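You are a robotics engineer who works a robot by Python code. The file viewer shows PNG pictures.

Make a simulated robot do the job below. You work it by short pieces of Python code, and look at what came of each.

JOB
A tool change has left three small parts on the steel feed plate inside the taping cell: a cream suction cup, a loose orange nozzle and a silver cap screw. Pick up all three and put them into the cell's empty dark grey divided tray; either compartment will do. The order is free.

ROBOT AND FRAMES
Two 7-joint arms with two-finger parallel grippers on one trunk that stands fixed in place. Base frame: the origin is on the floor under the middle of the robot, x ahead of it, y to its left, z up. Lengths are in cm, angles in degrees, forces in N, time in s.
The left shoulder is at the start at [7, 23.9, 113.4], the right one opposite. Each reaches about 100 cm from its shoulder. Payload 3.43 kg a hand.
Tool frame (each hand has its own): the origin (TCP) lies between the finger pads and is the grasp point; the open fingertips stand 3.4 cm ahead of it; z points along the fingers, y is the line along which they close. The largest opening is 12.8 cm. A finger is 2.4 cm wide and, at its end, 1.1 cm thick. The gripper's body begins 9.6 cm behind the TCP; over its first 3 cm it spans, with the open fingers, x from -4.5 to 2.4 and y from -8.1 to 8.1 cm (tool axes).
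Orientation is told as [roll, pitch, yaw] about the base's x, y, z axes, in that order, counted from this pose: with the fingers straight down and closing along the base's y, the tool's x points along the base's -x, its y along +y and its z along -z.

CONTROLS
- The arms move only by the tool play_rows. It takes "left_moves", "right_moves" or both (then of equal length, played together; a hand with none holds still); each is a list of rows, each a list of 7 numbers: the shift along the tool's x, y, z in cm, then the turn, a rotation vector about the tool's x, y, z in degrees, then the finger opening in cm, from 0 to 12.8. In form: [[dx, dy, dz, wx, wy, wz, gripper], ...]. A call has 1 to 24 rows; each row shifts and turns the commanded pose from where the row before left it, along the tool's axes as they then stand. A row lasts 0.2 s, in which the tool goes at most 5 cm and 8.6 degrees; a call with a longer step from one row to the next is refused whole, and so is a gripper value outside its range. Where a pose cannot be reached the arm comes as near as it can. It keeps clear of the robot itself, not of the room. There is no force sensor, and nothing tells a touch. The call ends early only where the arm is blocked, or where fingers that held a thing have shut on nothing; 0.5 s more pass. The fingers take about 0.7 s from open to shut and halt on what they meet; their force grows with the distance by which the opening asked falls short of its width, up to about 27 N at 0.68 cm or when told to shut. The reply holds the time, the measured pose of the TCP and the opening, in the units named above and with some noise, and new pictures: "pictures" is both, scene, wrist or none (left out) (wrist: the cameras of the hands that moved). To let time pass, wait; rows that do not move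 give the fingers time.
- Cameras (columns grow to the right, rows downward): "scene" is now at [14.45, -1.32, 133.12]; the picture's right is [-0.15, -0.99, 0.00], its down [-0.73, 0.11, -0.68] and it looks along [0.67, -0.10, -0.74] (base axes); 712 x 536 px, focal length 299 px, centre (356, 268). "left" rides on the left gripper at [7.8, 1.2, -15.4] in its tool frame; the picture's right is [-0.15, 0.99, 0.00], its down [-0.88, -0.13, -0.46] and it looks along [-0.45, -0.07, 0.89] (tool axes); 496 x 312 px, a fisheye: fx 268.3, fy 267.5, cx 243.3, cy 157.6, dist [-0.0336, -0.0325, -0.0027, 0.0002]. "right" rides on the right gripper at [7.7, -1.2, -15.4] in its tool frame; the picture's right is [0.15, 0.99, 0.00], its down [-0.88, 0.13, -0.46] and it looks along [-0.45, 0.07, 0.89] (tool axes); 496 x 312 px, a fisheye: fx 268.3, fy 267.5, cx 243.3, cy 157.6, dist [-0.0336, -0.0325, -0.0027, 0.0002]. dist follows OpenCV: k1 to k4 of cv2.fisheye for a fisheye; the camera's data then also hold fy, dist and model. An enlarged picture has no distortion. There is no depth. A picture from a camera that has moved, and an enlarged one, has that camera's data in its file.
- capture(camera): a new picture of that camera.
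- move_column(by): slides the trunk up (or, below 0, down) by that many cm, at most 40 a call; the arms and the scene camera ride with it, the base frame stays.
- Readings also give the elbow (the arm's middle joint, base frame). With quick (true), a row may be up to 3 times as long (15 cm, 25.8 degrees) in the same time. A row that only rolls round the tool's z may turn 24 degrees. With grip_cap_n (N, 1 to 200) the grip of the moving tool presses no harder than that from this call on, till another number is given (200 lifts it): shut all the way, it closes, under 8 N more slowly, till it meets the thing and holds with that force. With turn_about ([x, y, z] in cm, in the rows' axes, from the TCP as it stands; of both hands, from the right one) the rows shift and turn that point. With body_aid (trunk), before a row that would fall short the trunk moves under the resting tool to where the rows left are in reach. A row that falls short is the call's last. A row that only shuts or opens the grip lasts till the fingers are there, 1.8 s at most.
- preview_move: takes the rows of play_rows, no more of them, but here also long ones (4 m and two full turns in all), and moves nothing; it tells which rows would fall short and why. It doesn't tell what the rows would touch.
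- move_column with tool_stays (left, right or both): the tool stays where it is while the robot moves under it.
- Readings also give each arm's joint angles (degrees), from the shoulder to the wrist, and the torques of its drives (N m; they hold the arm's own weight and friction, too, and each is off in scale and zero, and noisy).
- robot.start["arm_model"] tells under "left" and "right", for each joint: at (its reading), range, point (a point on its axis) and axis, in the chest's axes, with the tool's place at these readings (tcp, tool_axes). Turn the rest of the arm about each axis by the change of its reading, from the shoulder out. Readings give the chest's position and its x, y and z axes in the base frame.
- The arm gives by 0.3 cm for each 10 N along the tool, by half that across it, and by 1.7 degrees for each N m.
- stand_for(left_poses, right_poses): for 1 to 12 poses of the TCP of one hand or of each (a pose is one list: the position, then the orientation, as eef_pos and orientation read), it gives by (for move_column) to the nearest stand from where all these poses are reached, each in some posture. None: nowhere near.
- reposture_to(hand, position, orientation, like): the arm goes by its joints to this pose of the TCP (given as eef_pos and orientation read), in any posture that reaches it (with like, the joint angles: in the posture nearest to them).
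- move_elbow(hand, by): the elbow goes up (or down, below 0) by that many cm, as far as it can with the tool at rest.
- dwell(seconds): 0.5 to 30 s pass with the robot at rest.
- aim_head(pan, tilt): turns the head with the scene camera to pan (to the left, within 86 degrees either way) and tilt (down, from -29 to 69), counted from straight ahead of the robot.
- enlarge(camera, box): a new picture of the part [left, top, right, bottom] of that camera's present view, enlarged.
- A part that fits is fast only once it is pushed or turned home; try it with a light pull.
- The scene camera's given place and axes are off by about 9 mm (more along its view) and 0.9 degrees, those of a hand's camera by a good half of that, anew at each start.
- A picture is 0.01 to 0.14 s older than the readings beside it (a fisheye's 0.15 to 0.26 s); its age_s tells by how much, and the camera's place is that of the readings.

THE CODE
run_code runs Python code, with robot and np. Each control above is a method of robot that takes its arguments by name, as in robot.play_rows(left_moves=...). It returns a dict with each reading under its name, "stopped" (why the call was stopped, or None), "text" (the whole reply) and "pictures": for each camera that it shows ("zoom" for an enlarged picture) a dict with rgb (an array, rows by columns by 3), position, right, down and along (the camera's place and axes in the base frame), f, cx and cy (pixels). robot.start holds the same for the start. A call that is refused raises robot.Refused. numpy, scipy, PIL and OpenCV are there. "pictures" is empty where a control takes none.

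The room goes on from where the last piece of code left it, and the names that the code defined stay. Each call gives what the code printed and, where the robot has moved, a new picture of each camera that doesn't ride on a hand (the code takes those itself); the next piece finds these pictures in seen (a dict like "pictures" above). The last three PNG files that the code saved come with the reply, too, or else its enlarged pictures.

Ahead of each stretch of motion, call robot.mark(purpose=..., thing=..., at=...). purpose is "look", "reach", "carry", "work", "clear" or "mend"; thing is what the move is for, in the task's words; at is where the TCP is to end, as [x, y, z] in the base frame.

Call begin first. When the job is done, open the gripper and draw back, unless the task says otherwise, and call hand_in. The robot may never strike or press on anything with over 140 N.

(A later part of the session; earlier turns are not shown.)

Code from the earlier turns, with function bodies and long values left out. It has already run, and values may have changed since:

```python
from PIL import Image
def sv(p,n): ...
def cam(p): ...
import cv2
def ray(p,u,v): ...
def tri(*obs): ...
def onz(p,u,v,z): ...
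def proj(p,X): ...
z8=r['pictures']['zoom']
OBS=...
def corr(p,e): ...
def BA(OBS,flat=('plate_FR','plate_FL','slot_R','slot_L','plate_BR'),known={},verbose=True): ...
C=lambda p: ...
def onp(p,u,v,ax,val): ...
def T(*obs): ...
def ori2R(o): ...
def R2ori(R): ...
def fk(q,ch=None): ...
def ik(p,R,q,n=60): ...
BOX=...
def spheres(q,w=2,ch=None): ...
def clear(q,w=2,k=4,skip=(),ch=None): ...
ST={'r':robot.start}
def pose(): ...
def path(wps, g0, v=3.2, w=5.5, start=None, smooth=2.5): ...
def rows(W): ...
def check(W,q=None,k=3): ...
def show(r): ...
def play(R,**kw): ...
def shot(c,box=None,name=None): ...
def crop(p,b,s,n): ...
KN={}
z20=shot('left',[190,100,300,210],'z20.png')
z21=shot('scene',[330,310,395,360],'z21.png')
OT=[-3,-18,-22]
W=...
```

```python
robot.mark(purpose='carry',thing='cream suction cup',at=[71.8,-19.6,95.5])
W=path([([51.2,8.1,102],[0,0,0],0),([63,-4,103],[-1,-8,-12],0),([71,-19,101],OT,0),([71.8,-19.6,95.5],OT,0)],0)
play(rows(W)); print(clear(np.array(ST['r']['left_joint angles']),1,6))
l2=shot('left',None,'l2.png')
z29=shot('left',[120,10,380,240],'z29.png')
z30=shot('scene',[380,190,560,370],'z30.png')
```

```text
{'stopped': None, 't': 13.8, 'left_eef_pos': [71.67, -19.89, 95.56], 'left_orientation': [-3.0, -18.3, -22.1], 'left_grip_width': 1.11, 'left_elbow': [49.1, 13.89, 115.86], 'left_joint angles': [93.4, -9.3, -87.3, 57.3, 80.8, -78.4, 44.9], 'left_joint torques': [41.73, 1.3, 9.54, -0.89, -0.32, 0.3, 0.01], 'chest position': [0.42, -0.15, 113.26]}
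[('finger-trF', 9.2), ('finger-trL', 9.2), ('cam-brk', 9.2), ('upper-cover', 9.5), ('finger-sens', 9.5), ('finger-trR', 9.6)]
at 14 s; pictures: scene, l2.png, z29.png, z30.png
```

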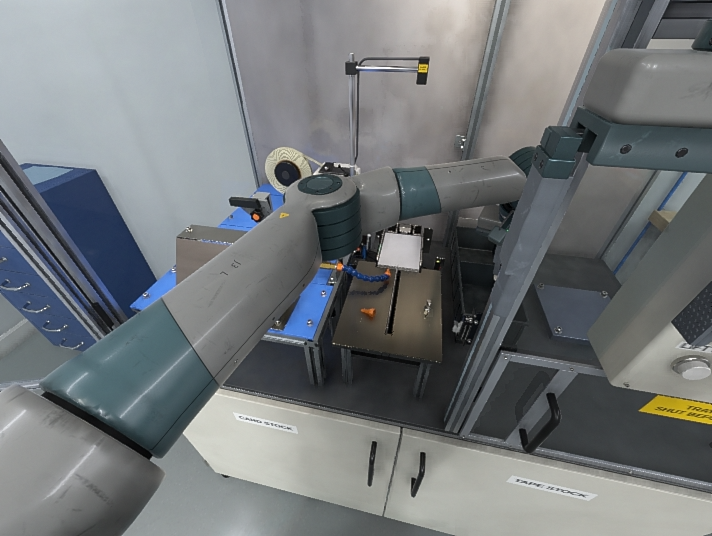

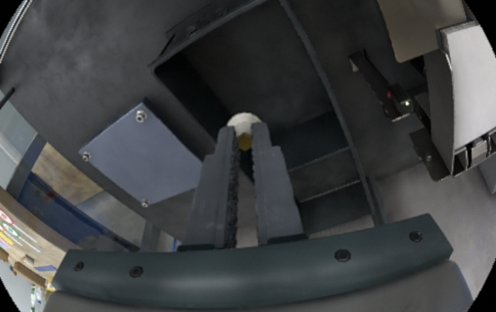

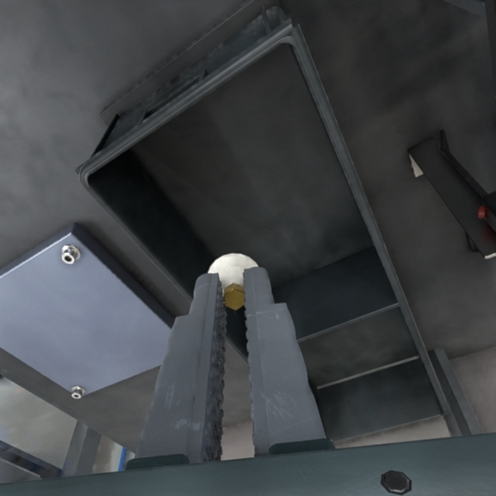

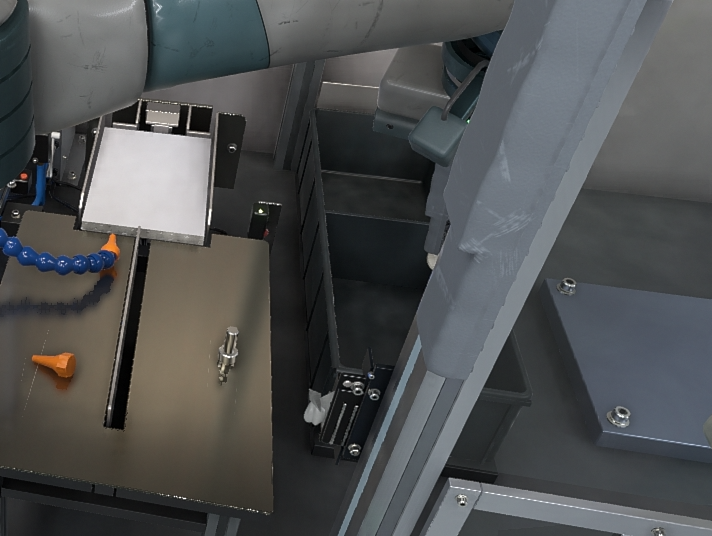

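```python
def bright(p,n,g=.55,s=2):
    im=(255*(cv2.GaussianBlur(p['rgb'],(0,0),.7)/255.)**g*1.4).clip(0,255).astype('uint8'); I=Image.fromarray(im); I.resize((I.width*s,I.height*s),Image.BICUBIC).save(n)
bright(z29,'b1.png')
z31=shot('left',[330,20,480,190],'z31.png')
OBS['tray_FR']+=[(z29,76,172)];OBS['tray_FL']+=[(z29,297,20)]
OBS['tray_divL']+=[(z29,399,304),(z30,326,213)]
OBS['div_floorL']=[(z29,374,246),(z30,333,277)]
OBS['gp_s2']+=[(z29,68,257)];OBS['gp_s1']+=[(z29,76,395)]
print(T(*OBS.pop('div_floorL')))
E,X=BA(OBS,known=KN)
xd=X['tray_divL'][0]
print(onp(z29,374,246,0,xd),onp(z29,280,283,0,xd),onp(z30,380,283,0,xd),onp(z8,330,265,0,xd))
```

```text
(array([ 82.57, -14.26,  80.64]), [0.77, 0.77])
scene [-0.217 -0.539 -2.692 -0.361  0.325 -0.087  0.002]
left [ 0.104 -0.426  0.399 -0.939 -0.276 -0.089  0.001]
right [ 0.157  0.202  0.568 -0.954  0.128 -0.111  0.001]
noz_tip [56.55  9.46 90.41] [0.19 0.06 0.22] [0.9, 0.3, 0.5, 2.5, 2.3, 1.0]
cup_top [48.55  8.61 92.68] [0.13 0.06 0.19] [1.4, 1.1, 0.9, 0.6, 0.6, 0.8]
screw_top [59.6  -3.99 92.96] [0.19 0.07 0.21] [1.7, 0.6, 0.8, 0.3, 1.2]
plate_FR [47.43 -7.02 90.  ] [0.13 0.08 0.19] [0.6, 2.7, 1.3, 0.7, 1.3, 0.6]
plate_FL [47.45 13.4  89.97] [0.13 0.07 0.19] [0.9, 0.5, 0.9, 1.5, 1.0]
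slot_R [51.77  2.44 90.04] [0.15 0.06 0.19] [1.5, 0.6, 0.7, 0.3, 1.4]
slot_L [51.81  3.8  90.  ] [0.15 0.06 0.19] [1.7, 0.4, 0.7, 1.0, 0.9]
plate_BR [73.85 -7.09 90.01] [0.29 0.11 0.21] [1.0, 0.6, 1.8]
bs1 [58.61 18.17 91.96] [0.39 0.13 0.41] [1.2, 3.0, 1.4]
bs2 [50.07 18.48 91.9 ] [0.26 0.12 0.36] [1.3, 1.8, 2.5]
brk_screw [ 46.81  -9.05 102.16] [0.23 0.08 0.26] [1.1, 0.1, 0.7]
tray_FR [ 65.88 -27.59  84.22] [0.19 0.15 0.24] [0.8, 0.9, 1.0, 0.3, 1.2, 2.9]
tray_FL [ 65.9  -12.94  84.19] [0.15 0.08 0.23] [0.7, 1.1, 0.7, 0.5]
tray_BL [106.92 -13.47  84.21] [0.47 0.19 0.26] [1.1, 0.6, 0.3]
tray_divL [ 86.64 -13.59  84.45] [0.72 0.13 0.61] [2.7, 1.0, 0.6, 0.7, 0.2]
gp_s1 [ 70.29 -28.57  93.44] [0.29 0.33 0.28] [13.5, 2.1, 9.8, 58.5]
gp_s2 [ 72.53 -38.41  77.66] [0.28 0.26 0.37] [0.4, 0.8, 1.4, 2.6, 0.4, 1.2]
hatch_s1 [ 41.81 -13.54 101.23] [0.21 0.11 0.28] [1.1, 0.6, 0.8]
hatch_s2 [ 41.71 -21.85 101.31] [0.24 0.19 0.33] [1.1, 0.1, 0.9]
card_FR [73.32 -1.77 89.86] [2.09 0.14 1.72] [0.2, 0.2]
f1a [47.17  5.97 96.73] [0.08 0.06 0.07] [0.8, 1.0]
f1b [47.17 10.65 96.75] [0.08 0.05 0.08] [0.3, 0.6]
f1c [49.3   6.01 96.78] [0.1  0.06 0.15] [0.3]
f1d [49.14 10.66 96.69] [0.13 0.07 0.13] [0.8]
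[ 86.64 -13.74  76.64] [ 86.64 -23.36  76.18] [ 86.64 -20.52  76.67] [ 86.64 -19.19  76.61]
at 14 s; pictures: b1.png, z31.png
```

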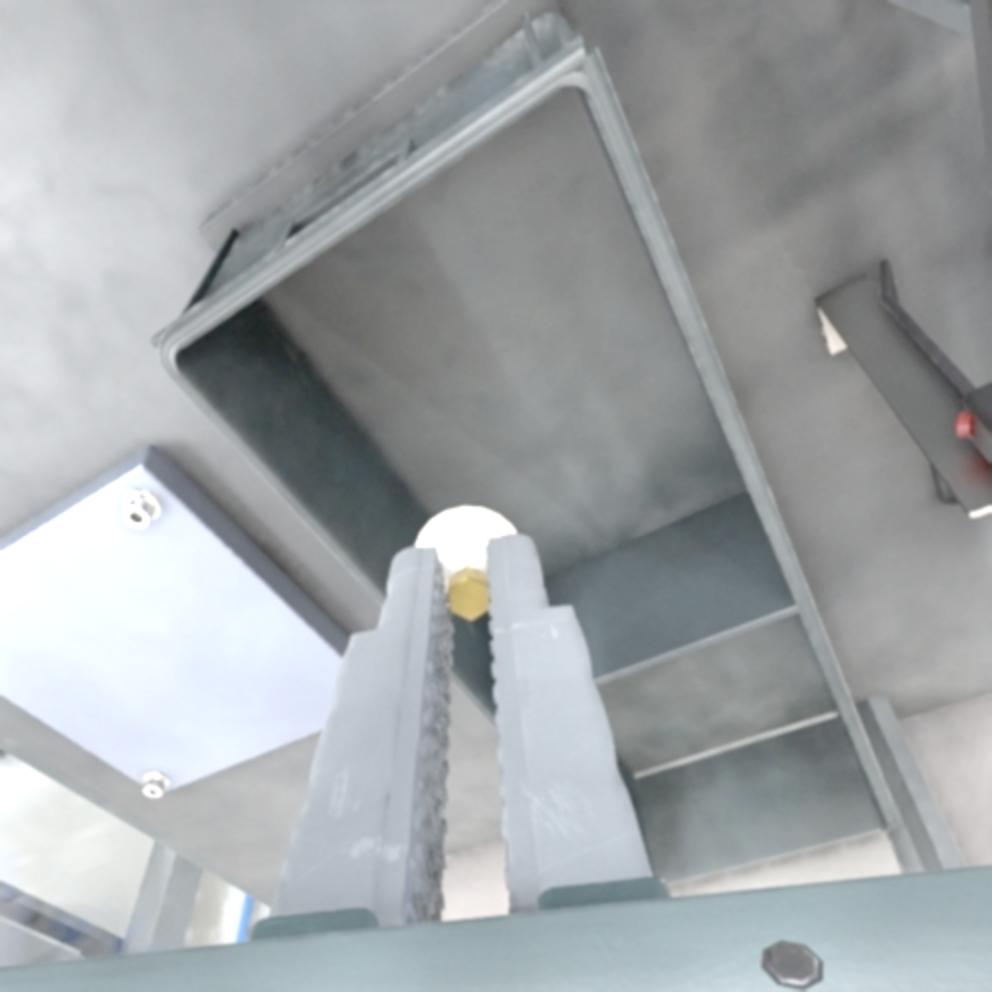

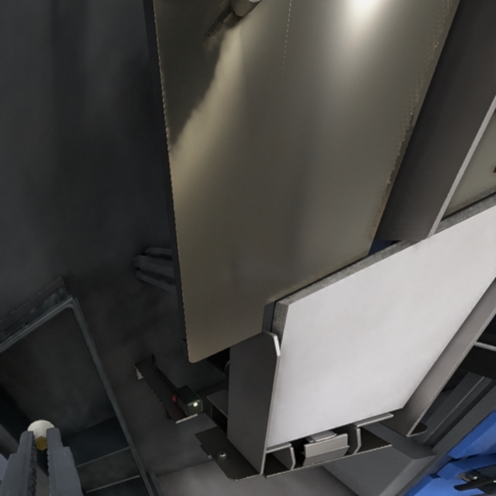

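```python
OBS['gp_s1'].pop()
E,X=BA(OBS,known=KN,verbose=False)
xd=X['tray_divL'][0]
print(X['tray_divL'],X['plate_FR'],X['screw_top'],X['noz_tip'],onp(z29,374,246,0,xd),onp(z29,280,286,0,xd),onp(z30,380,283,0,xd),onp(z29,175,210,1,-27.0))
print('sensor',T((z31,195,404),(z30,261,210)))
W=path([([73.2,-20,88],OT,0),([75.3,-20.2,84],OT,0),([75.3,-20.2,82.25],OT,0)],0,v=2.6,smooth=1.5)
check(W,k=4)
pv=robot.preview_move(left_moves=rows(W))['text'];print(pv)
if pv.startswith('every'):
    robot.mark(purpose='carry',thing='cream suction cup',at=[75.3,-20.2,82.25])
    play(rows(W)); print(clear(np.array(ST['r']['left_joint angles']),1,8))
    z32=shot('left',[120,10,380,240]);bright(z32,'b1.png',.7,1)
    z33=shot('left',[190,90,300,200]);bright(z33,'b2.png',.7,1)
    z34=shot('scene',[430,230,540,350]);bright(z34,'b3.png',.7,1)
```

```text
[ 86.99859354 -13.5710066   84.0975867 ] [47.41131352 -7.01602825 89.98733728] [59.59913905 -3.97314457 92.91812277] [56.55137952  9.483619   90.36674132] [ 87.   -13.7   76.19] [ 87.   -23.5   76.17] [ 87.   -20.54  76.23] [ 73.88 -27.    77.23]
sensor (array([78.76, -6.6 , 89.26]), [0.16, 0.16])
[ 71.9 -19.9  94.4  -3.  -18.3 -22.1   0. ] 0.0 [ 49.  13. 115.] [('finger-trL', 8.0), ('finger-trF', 8.1), ('finger-trR', 8.2), ('cam-brk', 9.3)]
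[ 72.4 -19.9  92.   -3.  -18.2 -22.1   0. ] 0.0 [ 49.  13. 114.] [('finger-trL', 6.2), ('finger-trR', 6.4), ('finger-trF', 6.6), ('finger-sens', 9.0)]
[ 72.9 -20.   89.4  -3.  -18.1 -22.    0. ] 0.0 [ 48.  12. 112.] [('finger-trL', 4.6), ('finger-trR', 4.7), ('finger-trF', 5.6), ('body-mag', 7.7)]
[ 73.8 -20.1  86.9  -3.  -18.  -22.    0. ] 0.0 [ 48.  11. 111.] [('finger-trR', 4.0), ('finger-trL', 4.0), ('finger-trF', 5.6), ('body-sens', 5.8)]
[ 74.9 -20.2  84.7  -3.  -18.  -22.    0. ] 0.0 [ 47.  10. 109.] [('finger-trL', 3.7), ('body-sens', 3.8), ('finger-trR', 3.8), ('body-plate', 5.1)]
[ 75.3 -20.2  83.1  -3.  -18.  -22.    0. ] 0.0 [ 47.   9. 109.] [('body-sens', 2.6), ('finger-trL', 3.5), ('finger-trR', 3.8), ('body-plate', 4.2)]
[ 75.3 -20.2  82.2  -3.  -18.  -22.    0. ] 0.01 [ 47.   9. 108.] [('body-sens', 2.1), ('finger-trL', 3.4), ('finger-trR', 3.8), ('body-plate', 3.8)]
every row is in reach
{'stopped': None, 't': 16.4, 'left_eef_pos': [75.34, -19.95, 82.28], 'left_orientation': [-2.9, -17.9, -22.1], 'left_grip_width': 1.11, 'left_elbow': [47.43, 10.18, 108.01], 'left_joint angles': [82.8, -14.4, -91.1, 41.5, 76.6, -68.6, 35.6], 'left_joint torques': [43.62, -0.77, 8.15, -0.33, -0.19, 0.19, 0.02], 'chest position': [0.42, -0.03, 113.32]}
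[('body-sens', 2.1), ('finger-trL', 3.0), ('body-plate', 3.7), ('finger-trR', 4.3), ('body-mag', 4.8), ('cam-plate', 5.1), ('finger-trF', 5.8), ('body-trL', 6.7)]
at 16 s; pictures: scene, b1.png, b2.png, b3.png
```

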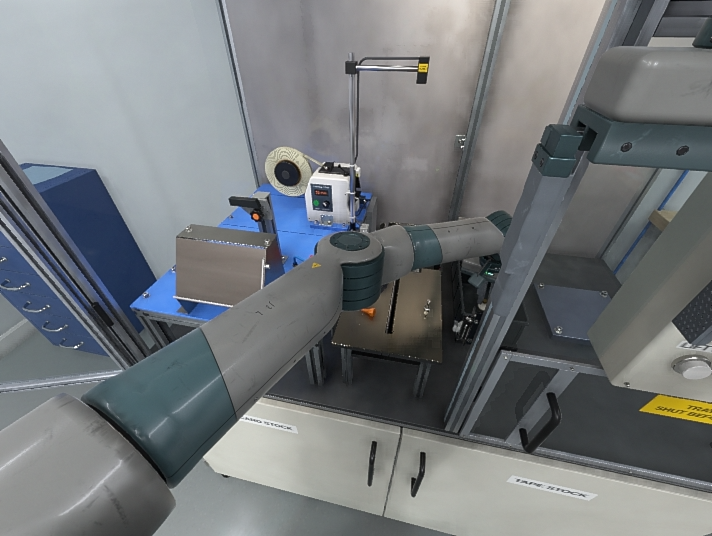

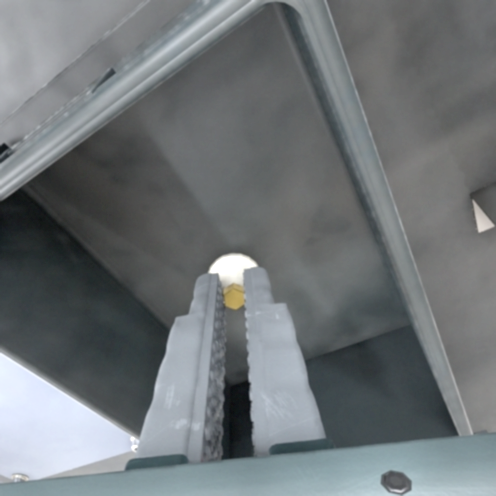

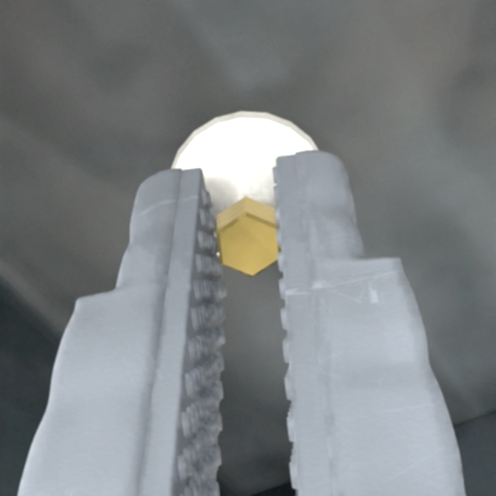

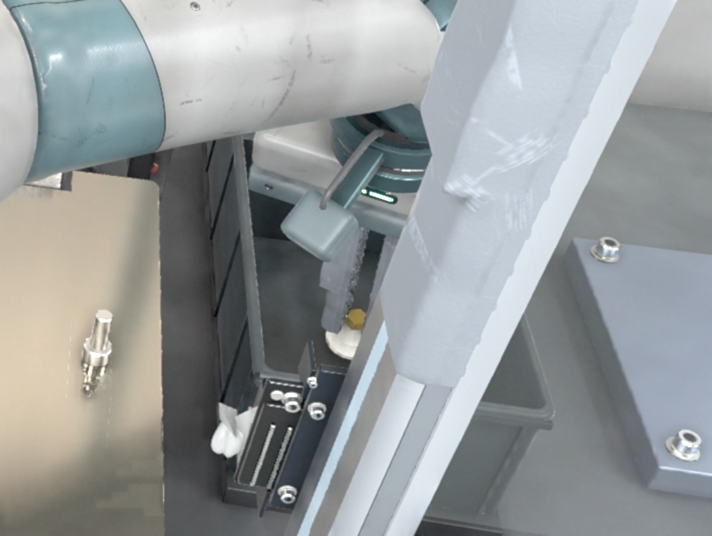

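```python
for z in (75.5,76,76.5,77):
    print(z,onp(z32,411,325,2,z),onp(z32,307,360,2,z),'|',onp(z29,374,246,2,z),onp(z30,380,283,2,z),'| right',onp(z32,160,318,2,z),onp(z32,40,202,2,z),onp(z29,175,212,2,z),'| left',onp(z32,290,35,2,z))
```

```text
75.5 [ 87.84 -13.39  75.5 ] [ 87.78 -20.91  75.5 ] | [ 87.57 -13.71  75.5 ] [ 87.88 -20.81  75.5 ] | right [ 78.63 -27.5   75.5 ] [ 68.76 -27.42  75.5 ] [ 74.78 -27.9   75.5 ] | left [ 68.94 -13.46  75.5 ]
76 [ 87.22 -13.39  76.  ] [ 87.16 -20.71  76.  ] | [ 87.16 -13.7   76.  ] [ 87.27 -20.62  76.  ] | right [ 78.26 -27.12  76.  ] [ 68.66 -27.05  76.  ] [ 74.56 -27.67  76.  ] | left [ 68.83 -13.46  76.  ]
76.5 [ 86.6 -13.4  76.5] [ 86.54 -20.51  76.5 ] | [ 86.74 -13.7   76.5 ] [ 86.67 -20.44  76.5 ] | right [ 77.89 -26.74  76.5 ] [ 68.55 -26.67  76.5 ] [ 74.34 -27.45  76.5 ] | left [ 68.72 -13.47  76.5 ]
77 [ 85.97 -13.4   77.  ] [ 85.92 -20.31  77.  ] | [ 86.32 -13.7   77.  ] [ 86.06 -20.26  77.  ] | right [ 77.51 -26.36  77.  ] [ 68.45 -26.29  77.  ] [ 74.13 -27.22  77.  ] | left [ 68.62 -13.47  77.  ]
at 16 s; pictures: none, as the robot has not moved
```

```python
robot.mark(purpose='carry',thing='cream suction cup',at=[75.3,-20.0,81.8])
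p,R=pose()
play([list(R.T@[0,0,-.5])+[0,0,0,0]])
robot.mark(purpose='clear',thing='cream suction cup',at=[72.5,-19.8,93])
W=path([([74.3,-19.8,86],OT,3.6),([72.5,-19.8,93],OT,3.6)],3.6)
play([[0,0,0,0,0,0,3.6]]+rows(W))
z35=shot('left',[120,10,380,240]);bright(z35,'b1.png',.8,1)
z36=shot('scene',[325,270,445,375],'z36.png')
W=path([([71,-18.5,100.5],OT,3.6),([62.5,-6,102],[0,-4,-22],4),([59.6,-4,101.5],[0,0,-22],4),([59.6,-4,99],[0,0,-22],4)],3.6,smooth=1.8)
check(W,k=4)
```

```text
{'stopped': None, 't': 17.0, 'left_eef_pos': [75.44, -19.99, 81.81], 'left_orientation': [-2.9, -17.9, -22.1], 'left_grip_width': 1.11, 'left_elbow': [47.07, 10.08, 107.91], 'left_joint angles': [82.4, -14.7, -91.1, 41.0, 76.4, -68.3, 35.3], 'left_joint torques': [42.43, -1.47, 7.98, -0.65, -0.27, 0.34, -0.05], 'chest position': [0.43, -0.04, 113.32]}
{'stopped': None, 't': 19.2, 'left_eef_pos': [72.33, -19.83, 92.95], 'left_orientation': [-2.9, -17.9, -22.1], 'left_grip_width': 3.58, 'left_elbow': [48.72, 13.48, 114.28], 'left_joint angles': [91.5, -9.8, -88.3, 55.5, 80.0, -76.9, 43.8], 'left_joint torques': [43.28, 0.72, 9.59, -1.29, -0.1, 0.16, -0.09], 'chest position': [0.35, -0.03, 113.15]}
[ 72.1 -19.6  94.3  -2.9 -17.9 -22.1   3.6] 0.0 [ 49.  13. 115.] [('finger-trL', 7.2), ('finger-sens', 7.7), ('finger-trR', 7.8), ('finger-trF', 8.0)]
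[ 71.6 -19.1  97.1  -3.  -18.  -22.    3.6] 0.0 [ 49.  14. 117.] [('finger-sens', 8.2), ('finger-trL', 9.6), ('upper-cover', 9.8), ('finger-plate', 9.9)]
[ 70.9 -18.4  99.9  -2.9 -17.7 -22.    3.6] 0.0 [ 49.  15. 118.] [('finger-sens', 9.4), ('upper-cover', 10.3), ('fore-post', 10.3), ('cam-post', 10.4)]
[ 69.4 -16.2 100.8  -2.4 -15.4 -22.    3.7] 0.0 [ 49.  17. 119.] [('finger-sens', 9.0), ('cam-post', 9.3), ('upper-cover', 9.4), ('finger-mag', 9.5)]
[ 67.7 -13.6 101.1  -1.8 -12.5 -22.    3.8] 0.0 [ 49.  19. 119.] [('finger-mag', 7.9), ('cam-post', 8.2), ('finger-plate', 8.4), ('upper-cover', 8.5)]
[ 65.9 -11.  101.4  -1.2  -9.6 -22.    3.8] 0.0 [ 49.  22. 120.] [('finger-mag', 7.3), ('cam-post', 7.5), ('finger-plate', 7.8), ('upper-cover', 8.1)]
[ 64.2  -8.4 101.7  -0.6  -6.7 -22.    3.9] 0.0 [ 49.  24. 120.] [('cam-post', 7.4), ('finger-plate', 7.9), ('upper-cover', 7.9), ('finger-mag', 7.9)]
[ 62.3  -6.  101.9  -0.1  -3.7 -22.    4. ] 0.0 [ 49.  26. 120.] [('cam-post', 7.7), ('upper-cover', 8.0), ('wrist-post', 8.0), ('finger-hose', 8.0)]
[ 60.2  -4.4 101.3   0.   -0.8 -22.    4. ] 0.0 [ 49.  27. 120.] [('finger-hose', 6.7), ('wrist-post', 7.4), ('finger-plate', 7.5), ('finger-blade', 7.6)]
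[ 59.6  -4.  100.    0.   -0.  -22.    4. ] 0.0 [ 49.  28. 119.] [('finger-hose', 5.8), ('finger-plate', 6.2), ('finger-blade', 6.3), ('upper-cover', 6.9)]
[ 59.6  -4.   99.    0.    0.  -22.    4. ] 0.01 [ 50.  28. 118.] [('finger-plate', 5.2), ('finger-hose', 5.4), ('finger-blade', 5.6), ('upper-cover', 6.4)]
at 19 s; pictures: scene, b1.png, z36.png
```

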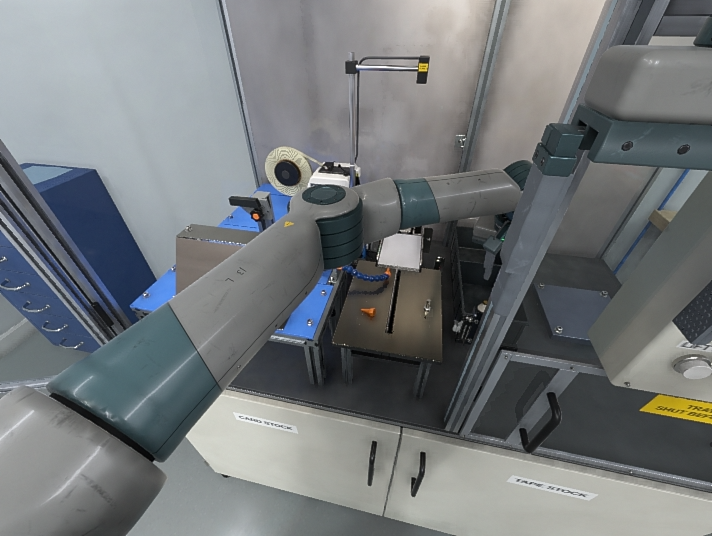

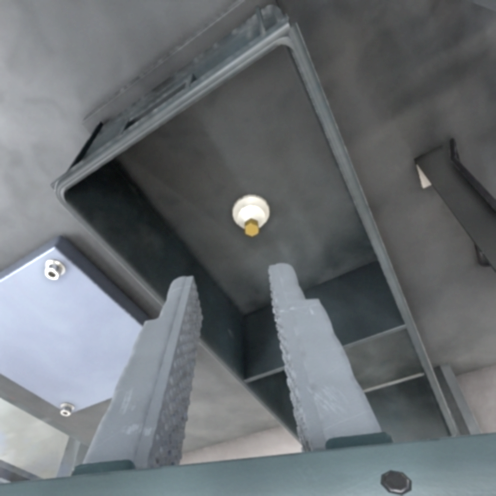

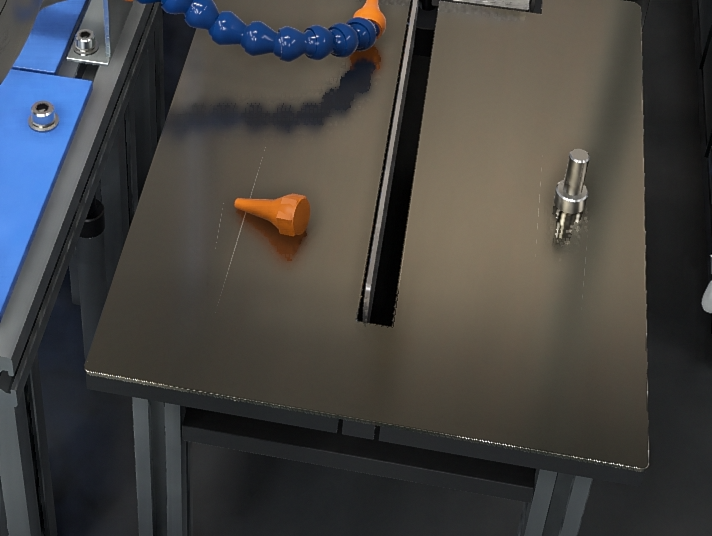

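```python
print('cup',onp(z35,251,231,2,78.8))
robot.mark(purpose='reach',thing='silver cap screw',at=[59.6,-4,99])
play(rows(W))
z37=shot('left',[190,80,300,190],'z37.png')
z38=shot('scene',[390,265,470,325],'z38.png')
```

```text
cup [ 77.15 -21.14  78.8 ]
{'stopped': None, 't': 22.5, 'left_eef_pos': [59.57, -3.87, 98.73], 'left_orientation': [-0.1, -0.2, -22.1], 'left_grip_width': 3.93, 'left_elbow': [49.38, 28.73, 118.88], 'left_joint angles': [97.0, 10.2, -85.6, 88.4, 96.4, -95.6, 56.6], 'left_joint torques': [39.76, 0.6, 10.62, -1.8, -0.06, 0.08, -0.01], 'chest position': [0.42, -0.17, 113.42]}
at 22 s; pictures: scene, z37.png, z38.png
```

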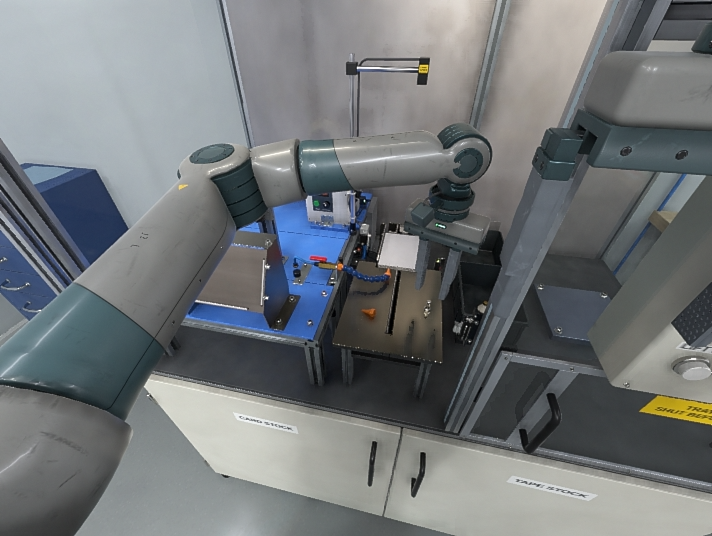

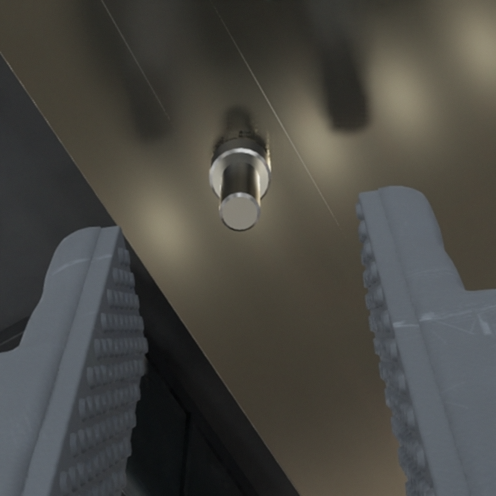

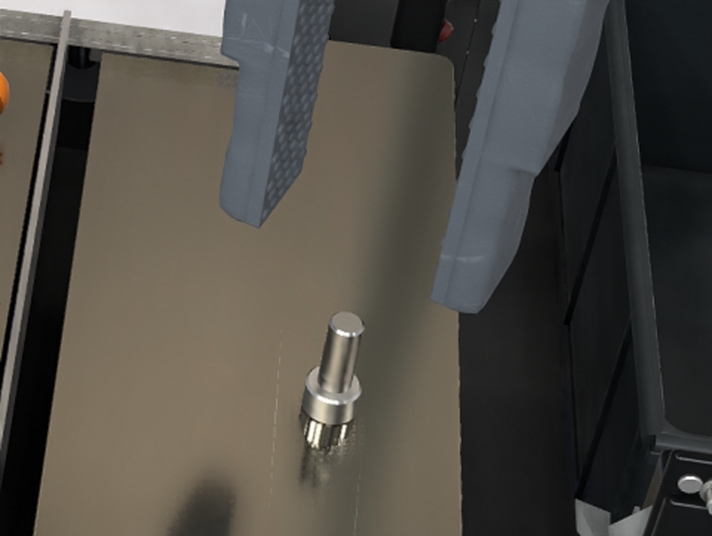

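```python
S,e=T((z37,240,212),(z38,347,322));print(S,e,onp(z37,240,212,2,92.85))
tg=[S[0],S[1],94.55]
robot.mark(purpose='reach',thing='silver cap screw',at=[float(a) for a in tg])
W=path([(tg,[0,0,-22],3.4)],4,v=2.5)
play(rows(W))
z39=shot('left',[190,100,300,210],'z39.png')
z40=shot('scene',[390,265,470,325],'z40.png')
```

```text
[59.72 -4.05 92.79] [0.05, 0.05] [59.71 -4.08 92.85]
{'stopped': None, 't': 24.0, 'left_eef_pos': [59.76, -4.15, 94.76], 'left_orientation': [0.0, 0.1, -22.1], 'left_grip_width': 3.31, 'left_elbow': [49.79, 28.32, 116.06], 'left_joint angles': [93.6, 10.1, -87.3, 88.8, 93.3, -93.4, 56.8], 'left_joint torques': [41.1, 0.97, 11.13, -1.21, 0.09, 0.0, 0.0], 'chest position': [0.42, -0.17, 113.42]}
at 24 s; pictures: scene, z39.png, z40.png
```

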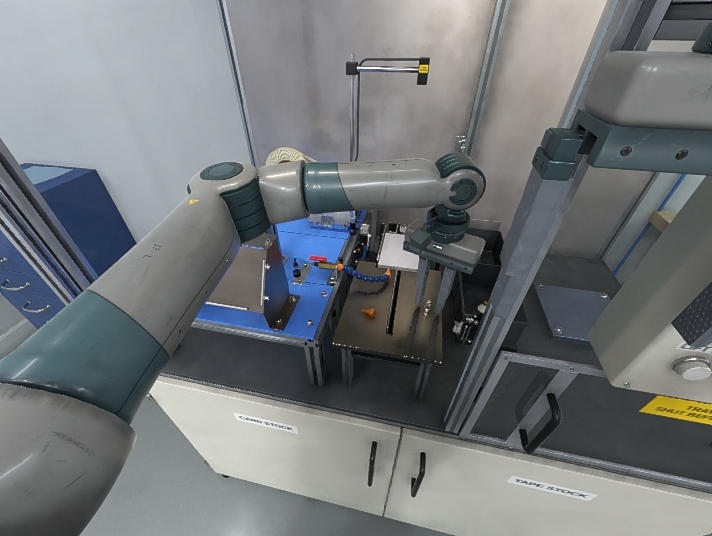

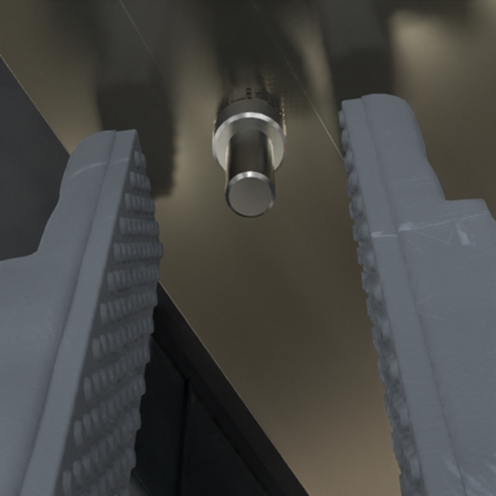

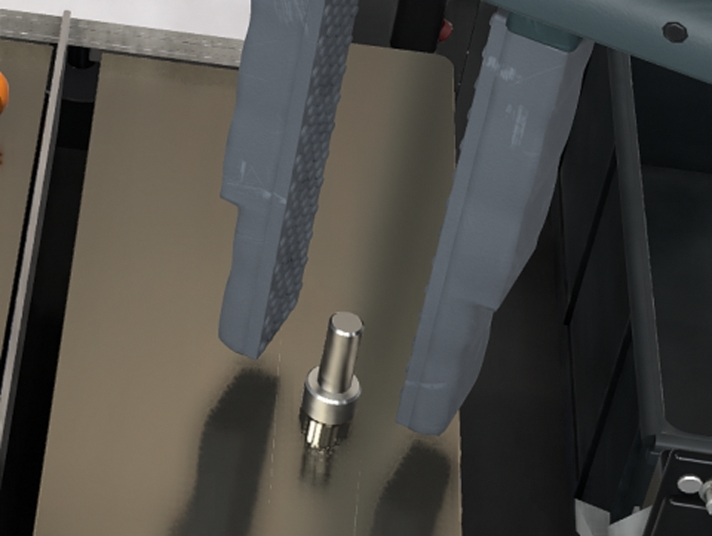

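```python
robot.mark(purpose='reach',thing='silver cap screw',at=[59.75,-4.1,94.7])
play([[0,0,0,0,0,0,0]],grip_cap_n=12)
z41=shot('left',[190,100,300,210],'z41.png')
z42=shot('scene',[390,265,470,325],'z42.png')
BOX['cup']=[75.7,78.6,-22.6,-19.7,76,78];BOX['sens']=[77,82,-8.5,-5,75,90]
qt=np.array([82.4,-14.7,-91.1,41.0,76.4,-68.3,35.3])
for p,o,w in [([72,-18.5,81],[0,-16,-22],2.6),([72,-18.2,81],[0,-14,-22],2.6),([71.6,-22,81],[-3,-18,-22],2.6),([71.7,-22.7,79.9],[-3,-18,-22],3),([71.7,-23,79.9],[5,-17,-45],3),([71.7,-23,79.9],[10,-14,-60],3),([71.7,-23.5,79.9],[15,-7,-90],3),([72,-18.3,79.9],[12,-8,-60],3),([72,-18.3,79.9],[14,-2,-90],3),([72,-18.3,79.9],[14,2,-104],3),([71.8,-23.7,79.9],[16,-3,-104],3)]:
    q,e=ik(np.array(p),ori2R(o),qt);print(p,o,round(e,2),q.round(),(p+ori2R(o)@[0,0,3.4]).round(1),clear(q,w,5))
```

```text
{'stopped': None, 't': 25.8, 'left_eef_pos': [59.77, -4.16, 94.78], 'left_orientation': [-0.1, 0.1, -21.9], 'left_grip_width': 0.7, 'left_elbow': [49.88, 28.39, 116.26], 'left_joint angles': [93.5, 10.1, -87.1, 88.7, 93.4, -93.5, 56.9], 'left_joint torques': [39.96, 1.0, 11.04, -1.13, -0.01, 0.07, -0.01], 'chest position': [0.43, -0.18, 113.42]}
[72, -18.5, 81] [0, -16, -22] 0.0 [ 82. -11. -94.  51.  74. -72.  43.] [ 72.9 -18.9  77.7] [('finger-trL', 1.0), ('finger-trF', 2.1), ('finger-cup', 2.4), ('body-plate', 2.5), ('body-sens', 3.8)]
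[72, -18.2, 81] [0, -14, -22] 0.0 [ 82. -12. -93.  49.  76. -73.  41.] [ 72.8 -18.5  77.7] [('finger-trL', 0.8), ('finger-trF', 2.2), ('body-plate', 2.4), ('finger-cup', 2.6), ('body-sens', 3.5)]
[71.6, -22, 81] [-3, -18, -22] 0.0 [ 82. -14. -93.  48.  74. -69.  43.] [ 72.5 -22.6  77.8] [('finger-trR', 1.3), ('finger-cup', 1.5), ('finger-trF', 1.6), ('finger-trL', 4.2), ('body-trL', 4.9)]
[71.7, -22.7, 79.9] [-3, -18, -22] 0.01 [ 81. -16. -93.  45.  74. -68.  42.] [ 72.6 -23.3  76.7] [('finger-trR', 0.4), ('finger-cup', 1.2), ('finger-trF', 1.4), ('body-trL', 3.9), ('body-trF', 4.2)]
[71.7, -23, 79.9] [5, -17, -45] 0.0 [ 81. -18. -94.  43.  75. -68.  19.] [ 72.6 -23.5  76.7] [('finger-trR', 0.5), ('finger-cup', 0.6), ('finger-trF', 0.7), ('fore-brk', 3.7), ('body-trF', 3.8)]
[71.7, -23, 79.9] [10, -14, -60] 0.0 [ 82. -19. -96.  41.  76. -69.   4.] [ 72.6 -23.4  76.7] [('finger-cup', 0.3), ('finger-trF', 0.4), ('finger-trR', 1.0), ('fore-brk', 3.0), ('body-trF', 3.6)]
[71.7, -23.5, 79.9] [15, -7, -90] 0.0 [ 82. -20. -96.  38.  78. -68. -27.] [ 72.6 -23.9  76.6] [('finger-trF', 0.1), ('finger-cup', 0.5), ('finger-trR', 1.6), ('fore-brk', 2.3), ('body-trF', 3.4)]
[72, -18.3, 79.9] [12, -8, -60] 0.0 [ 83. -15. -97.  45.  76. -74.   4.] [ 72.8 -18.3  76.6] [('finger-trF', 0.8), ('finger-cup', 1.5), ('finger-trL', 1.8), ('cam-plate', 2.9), ('body-trF', 3.4)]
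[72, -18.3, 79.9] [14, -2, -90] 0.0 [ 83. -15. -98.  46.  78. -73. -26.] [ 72.8 -18.4  76.6] [('finger-cup', 0.4), ('finger-trF', 0.5), ('finger-trL', 2.7), ('cam-mag', 3.0), ('cam-plate', 3.4)]
[72, -18.3, 79.9] [14, 2, -104] 0.01 [ 83. -15. -99.  45.  78. -73. -41.] [ 72.8 -18.4  76.6] [('finger-cup', 0.1), ('finger-trF', 0.6), ('finger-trL', 2.3), ('cam-mag', 3.2), ('body-trF', 3.4)]
[71.8, -23.7, 79.9] [16, -3, -104] 0.0 [ 82. -21. -97.  36.  79. -68. -43.] [ 72.7 -24.1  76.6] [('finger-trF', 0.3), ('finger-trR', 1.0), ('finger-cup', 1.0), ('fore-brk', 1.9), ('body-trF', 3.1)]
at 26 s; pictures: scene, z41.png, z42.png
```

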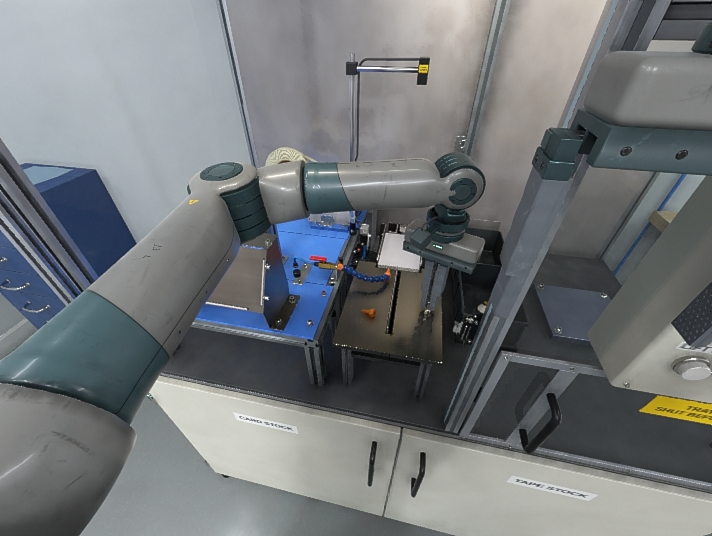

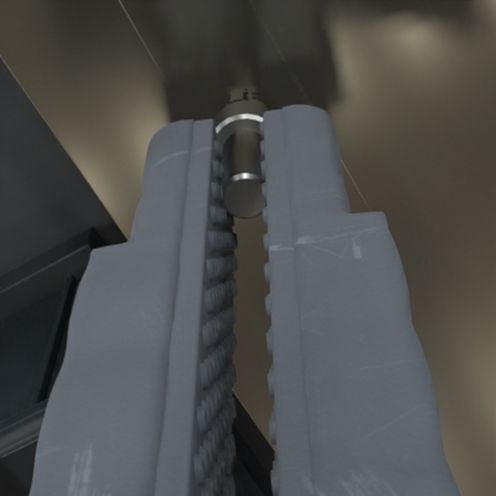

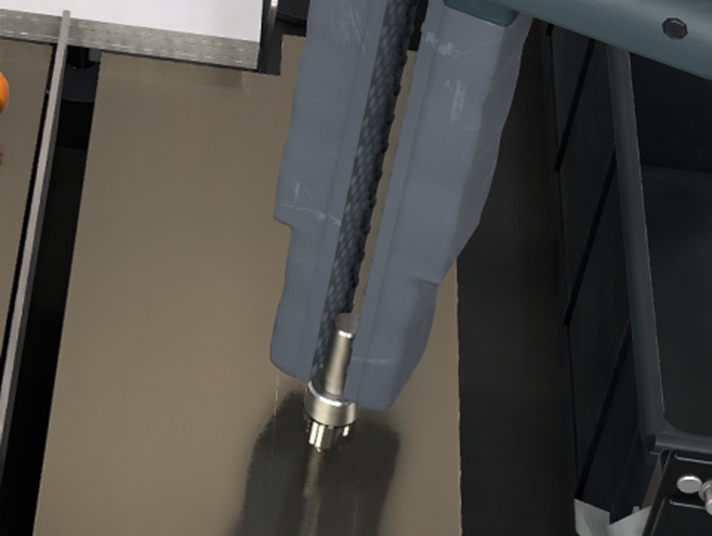

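```python
OS=[-4,-17,-22]
W=path([([59.8,-4.2,99.5],[0,0,-22],0),([64,-10.5,99.5],[-1,-6,-22],0),([70.8,-20.3,95],OS,0),([71.9,-22.0,87],OS,0),([71.9,-22.1,81.1],OS,0)],0,v=2.8,smooth=2)
check(W,k=4)
pv=robot.preview_move(left_moves=rows(W))['text'];print(pv)
if pv.startswith('every'):
    robot.mark(purpose='carry',thing='silver cap screw',at=[71.9,-22.1,81.1])
    play(rows(W)); print(clear(np.array(ST['r']['left_joint angles']),2.6,8))
    z43=shot('left',[120,10,380,240]);bright(z43,'b1.png',.8,1)
    z44=shot('left',[190,100,300,210],'z44.png')
    z45=shot('scene',[400,220,540,350],'z45.png')
```

```text
[ 59.8  -4.2  96.   -0.1   0.1 -21.9   0. ] 0.0 [ 50.  28. 117.] [('finger-plate', 2.2), ('upper-cover', 5.0), ('finger-blade', 5.3), ('fore-cover', 5.6)]
[ 59.9  -4.3  98.4  -0.   -0.1 -22.    0. ] 0.0 [ 50.  28. 118.] [('finger-plate', 4.6), ('upper-cover', 6.3), ('finger-blade', 6.5), ('finger-hose', 6.9)]
[ 60.8  -5.7  99.5  -0.2  -1.4 -22.    0. ] 0.0 [ 50.  26. 119.] [('finger-plate', 5.7), ('upper-cover', 6.9), ('cam-post', 7.2), ('wrist-post', 7.5)]
[ 62.3  -8.   99.5  -0.6  -3.6 -22.    0. ] 0.0 [ 50.  24. 119.] [('finger-plate', 5.7), ('cam-post', 6.7), ('upper-cover', 6.9), ('fore-cover', 7.9)]
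[ 63.8 -10.2  99.4  -1.   -5.8 -22.    0. ] 0.0 [ 50.  22. 119.] [('finger-plate', 5.9), ('cam-post', 6.6), ('upper-cover', 7.1), ('fore-cover', 8.1)]
[ 65.3 -12.4  98.6  -1.6  -8.1 -22.    0. ] 0.0 [ 50.  20. 118.] [('finger-plate', 6.3), ('cam-post', 7.0), ('upper-cover', 7.1), ('fore-cover', 8.1)]
[ 66.8 -14.5  97.7  -2.2 -10.5 -22.    0. ] 0.0 [ 49.  19. 118.] [('finger-plate', 7.1), ('upper-cover', 7.3), ('cam-post', 7.8), ('fore-cover', 8.3)]
[ 68.3 -16.6  96.7  -2.9 -12.9 -22.    0. ] 0.0 [ 49.  17. 117.] [('upper-cover', 7.9), ('cam-brk', 8.4), ('finger-plate', 8.5), ('cam-post', 8.7)]
[ 69.7 -18.7  95.7  -3.5 -15.3 -22.    0. ] 0.0 [ 49.  15. 116.] [('finger-trF', 8.3), ('cam-brk', 8.5), ('finger-trL', 8.6), ('upper-cover', 8.8)]
[ 70.8 -20.3  94.2  -4.  -16.8 -22.    0. ] 0.0 [ 49.  13. 115.] [('finger-trF', 7.4), ('finger-trR', 7.8), ('finger-trL', 8.1), ('cam-brk', 8.7)]
[ 71.3 -21.   91.6  -4.  -17.  -22.    0. ] 0.0 [ 48.  12. 114.] [('finger-trR', 5.3), ('finger-trF', 5.5), ('finger-trL', 6.7), ('cam-brk', 8.9)]
[ 71.6 -21.6  89.   -4.  -17.  -22.    0. ] 0.0 [ 48.  11. 112.] [('finger-trR', 3.1), ('finger-trF', 4.2), ('finger-trL', 6.0), ('finger-cup', 7.8)]
[ 71.9 -22.   86.3  -4.  -17.  -22.    0. ] 0.0 [ 48.  10. 110.] [('finger-trR', 2.0), ('finger-trF', 3.6), ('finger-cup', 5.2), ('finger-trL', 5.8)]
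[ 71.9 -22.1  83.7  -4.  -17.  -22.    0. ] 0.0 [ 47.  10. 109.] [('finger-trR', 1.9), ('finger-cup', 3.0), ('finger-trF', 3.1), ('finger-trL', 5.4)]
[ 71.9 -22.1  82.   -4.  -17.  -22.    0. ] 0.0 [ 47.  10. 108.] [('finger-trR', 1.9), ('finger-cup', 1.9), ('finger-trF', 2.6), ('finger-trL', 5.1)]
[ 71.9 -22.1  81.1  -4.  -17.  -22.    0. ] 0.01 [ 47.  10. 107.] [('finger-cup', 1.6), ('finger-trR', 1.9), ('finger-trF', 2.3), ('body-trL', 4.9)]
every row is in reach
{'stopped': None, 't': 29.6, 'left_eef_pos': [71.97, -21.98, 81.08], 'left_orientation': [-3.9, -16.9, -21.8], 'left_grip_width': 0.7, 'left_elbow': [47.28, 10.32, 107.85], 'left_joint angles': [82.0, -14.4, -92.9, 47.2, 76.4, -68.5, 41.8], 'left_joint torques': [41.27, -1.58, 8.66, -0.86, -0.25, 0.34, -0.11], 'chest position': [0.47, -0.18, 113.37]}
[('finger-trR', 1.3), ('finger-cup', 1.5), ('finger-trF', 1.9), ('finger-trL', 4.1), ('body-plate', 5.0), ('body-trL', 5.2), ('fore-brk', 5.7), ('body-trF', 5.7)]
at 30 s; pictures: scene, b1.png, z44.png, z45.png
```

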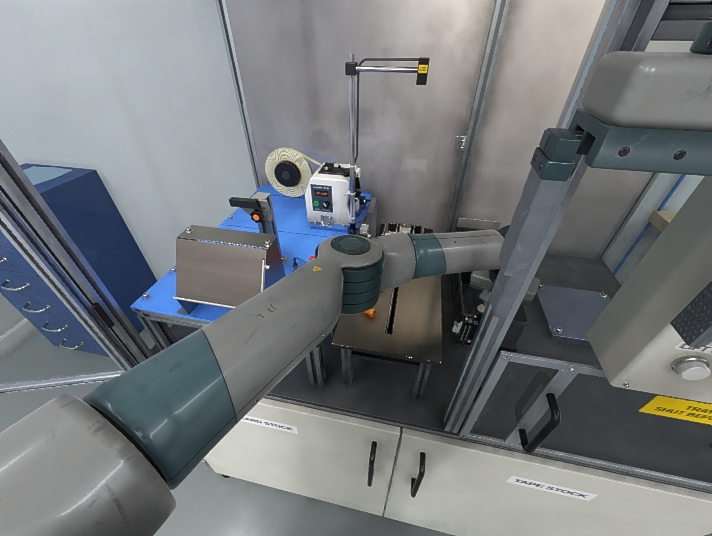

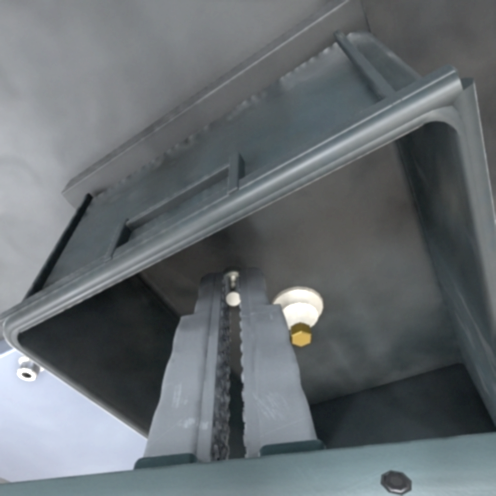

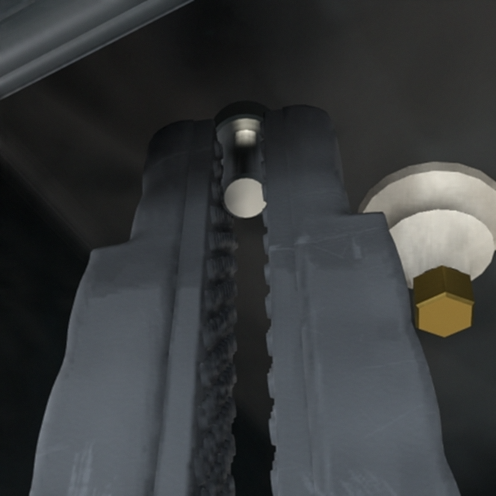

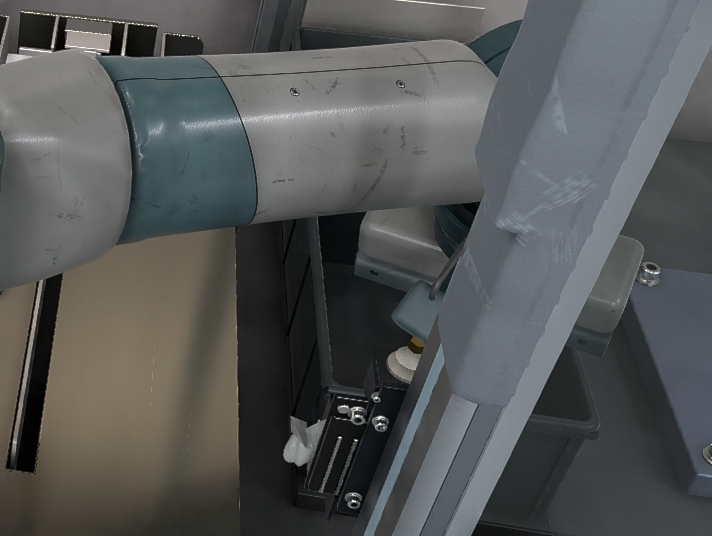

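```python
print('cup top',T((z35,251,231),(z44,444,315)))
robot.mark(purpose='clear',thing='silver cap screw',at=[71.2,-20.8,93])
W=path([([71.7,-21.8,86],OS,2.4),([71.2,-20.8,93],OS,2.6)],2.4)
play([[0,0,0,0,0,0,2.4]]+rows(W))
z46=shot('left',[120,10,380,240]);bright(z46,'b1.png',.8,1)
z47=shot('scene',[345,290,405,335],'z47.png')
W=path([([69.5,-17.5,100],[-1,-15,-28],3),([60,-1,102.5],[2,-2,-75],4),([55.95,7.2,101.5],[0,0,-102],4.2),([55.95,7.2,98],[0,0,-104],4.2)],2.6,smooth=1.8,w=7)
q=check(W,k=4)
q,e=ik(np.array([55.95,7.2,93.65]),ori2R([0,0,-104]),q);print(q,clear(q,4,8))
```

```text
cup top (array([ 77.56, -21.25,  78.09]), [0.11, 0.11])
{'stopped': None, 't': 32.0, 'left_eef_pos': [71.18, -21.03, 93.0], 'left_orientation': [-4.1, -17.2, -22.2], 'left_grip_width': 2.7, 'left_elbow': [48.8, 12.97, 114.44], 'left_joint angles': [91.3, -10.3, -88.1, 56.3, 80.8, -76.8, 44.8], 'left_joint torques': [42.89, 0.13, 9.68, -1.17, -0.15, 0.2, -0.07], 'chest position': [0.48, -0.22, 113.37]}
[ 70.9 -20.4  94.3  -3.5 -16.8 -23.3   2.7] 0.0 [ 49.  13. 115.] [('finger-trF', 7.4), ('finger-trR', 7.5), ('finger-trL', 7.7), ('cam-brk', 8.9)]
[ 70.3 -19.1  96.8  -2.4 -16.  -25.4   2.8] 0.0 [ 49.  14. 117.] [('finger-trF', 9.5), ('finger-trL', 9.5), ('cam-brk', 9.6), ('upper-cover', 9.7)]
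[ 69.5 -17.6  99.5  -1.2 -15.  -28.1   3. ] 0.0 [ 49.  16. 118.] [('upper-cover', 9.9), ('cam-post', 10.0), ('finger-plate', 10.1), ('fore-post', 10.3)]
[ 68.3 -15.4 100.3  -0.6 -13.3 -34.1   3.1] 0.0 [ 49.  18. 119.] [('upper-cover', 8.8), ('finger-plate', 9.1), ('finger-mag', 9.1), ('fore-cover', 9.8)]
[ 66.9 -13.  100.7  -0.2 -11.4 -41.    3.3] 0.0 [ 49.  21. 119.] [('upper-cover', 7.8), ('finger-mag', 7.8), ('finger-plate', 8.1), ('fore-cover', 8.8)]
[ 65.5 -10.5 101.1   0.3  -9.5 -47.8   3.4] 0.0 [ 50.  23. 119.] [('finger-mag', 7.2), ('upper-cover', 7.3), ('finger-plate', 7.6), ('fore-cover', 8.3)]
[ 64.1  -8.1 101.4   0.7  -7.6 -54.7   3.6] 0.0 [ 50.  25. 119.] [('finger-mag', 7.3), ('upper-cover', 7.4), ('finger-plate', 7.7), ('fore-cover', 8.4)]
[ 62.7  -5.7 101.8   1.1  -5.7 -61.6   3.7] 0.0 [ 49.  27. 120.] [('upper-cover', 7.7), ('finger-plate', 8.0), ('body-post', 8.0), ('finger-mag', 8.2)]
[ 61.3  -3.3 102.2   1.6  -3.8 -68.5   3.9] 0.0 [ 49.  29. 120.] [('finger-hose', 7.3), ('body-post', 7.4), ('upper-cover', 8.0), ('finger-plate', 8.3)]
[ 60.   -0.9 102.4   1.9  -2.1 -75.4   4. ] 0.0 [ 49.  31. 120.] [('finger-hose', 6.0), ('body-post', 6.8), ('finger-blade', 7.8), ('upper-cover', 8.3)]
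[ 58.9   1.2 102.2   1.5  -1.5 -82.4   4.1] 0.0 [ 48.  34. 120.] [('finger-hose', 5.1), ('finger-blade', 7.1), ('body-post', 7.4), ('upper-cover', 8.2)]
[ 57.8   3.4 102.    0.9  -0.9 -89.4   4.1] 0.0 [ 48.  36. 119.] [('finger-hose', 4.7), ('finger-blade', 6.5), ('finger-plate', 8.1), ('upper-cover', 8.1)]
[ 56.8   5.5 101.7   0.4  -0.4 -96.4   4.2] 0.0 [ 47.  38. 119.] [('finger-hose', 5.0), ('finger-blade', 6.5), ('finger-plate', 7.9), ('upper-cover', 8.1)]
[  56.     7.   100.8    0.    -0.  -101.9    4.2] 0.0 [ 47.  39. 118.] [('finger-hose', 4.9), ('finger-blade', 5.9), ('finger-plate', 7.0), ('upper-cover', 7.8)]
[  56.     7.2   99.     0.     0.  -103.4    4.2] 0.0 [ 47.  39. 117.] [('finger-hose', 4.0), ('finger-blade', 4.3), ('finger-plate', 5.2), ('upper-cover', 6.9)]
[  56.     7.2   98.     0.     0.  -104.     4.2] 0.0 [ 47.  39. 117.] [('finger-blade', 3.5), ('finger-hose', 3.6), ('finger-plate', 4.2), ('upper-cover', 6.4)]
[ 90.612586    25.74430955 -84.79785539 105.80505721  92.02679662 -95.11599702 -23.8254039 ] [('finger-plate', -0.2), ('finger-blade', 1.5), ('fore-cover', 3.5), ('finger-hose', 3.5), ('upper-cover', 4.6), ('finger-blue', 6.0), ('upper-cover2', 6.4), ('fore-cover2', 7.4)]
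at 32 s; pictures: scene, b1.png, z47.png
```

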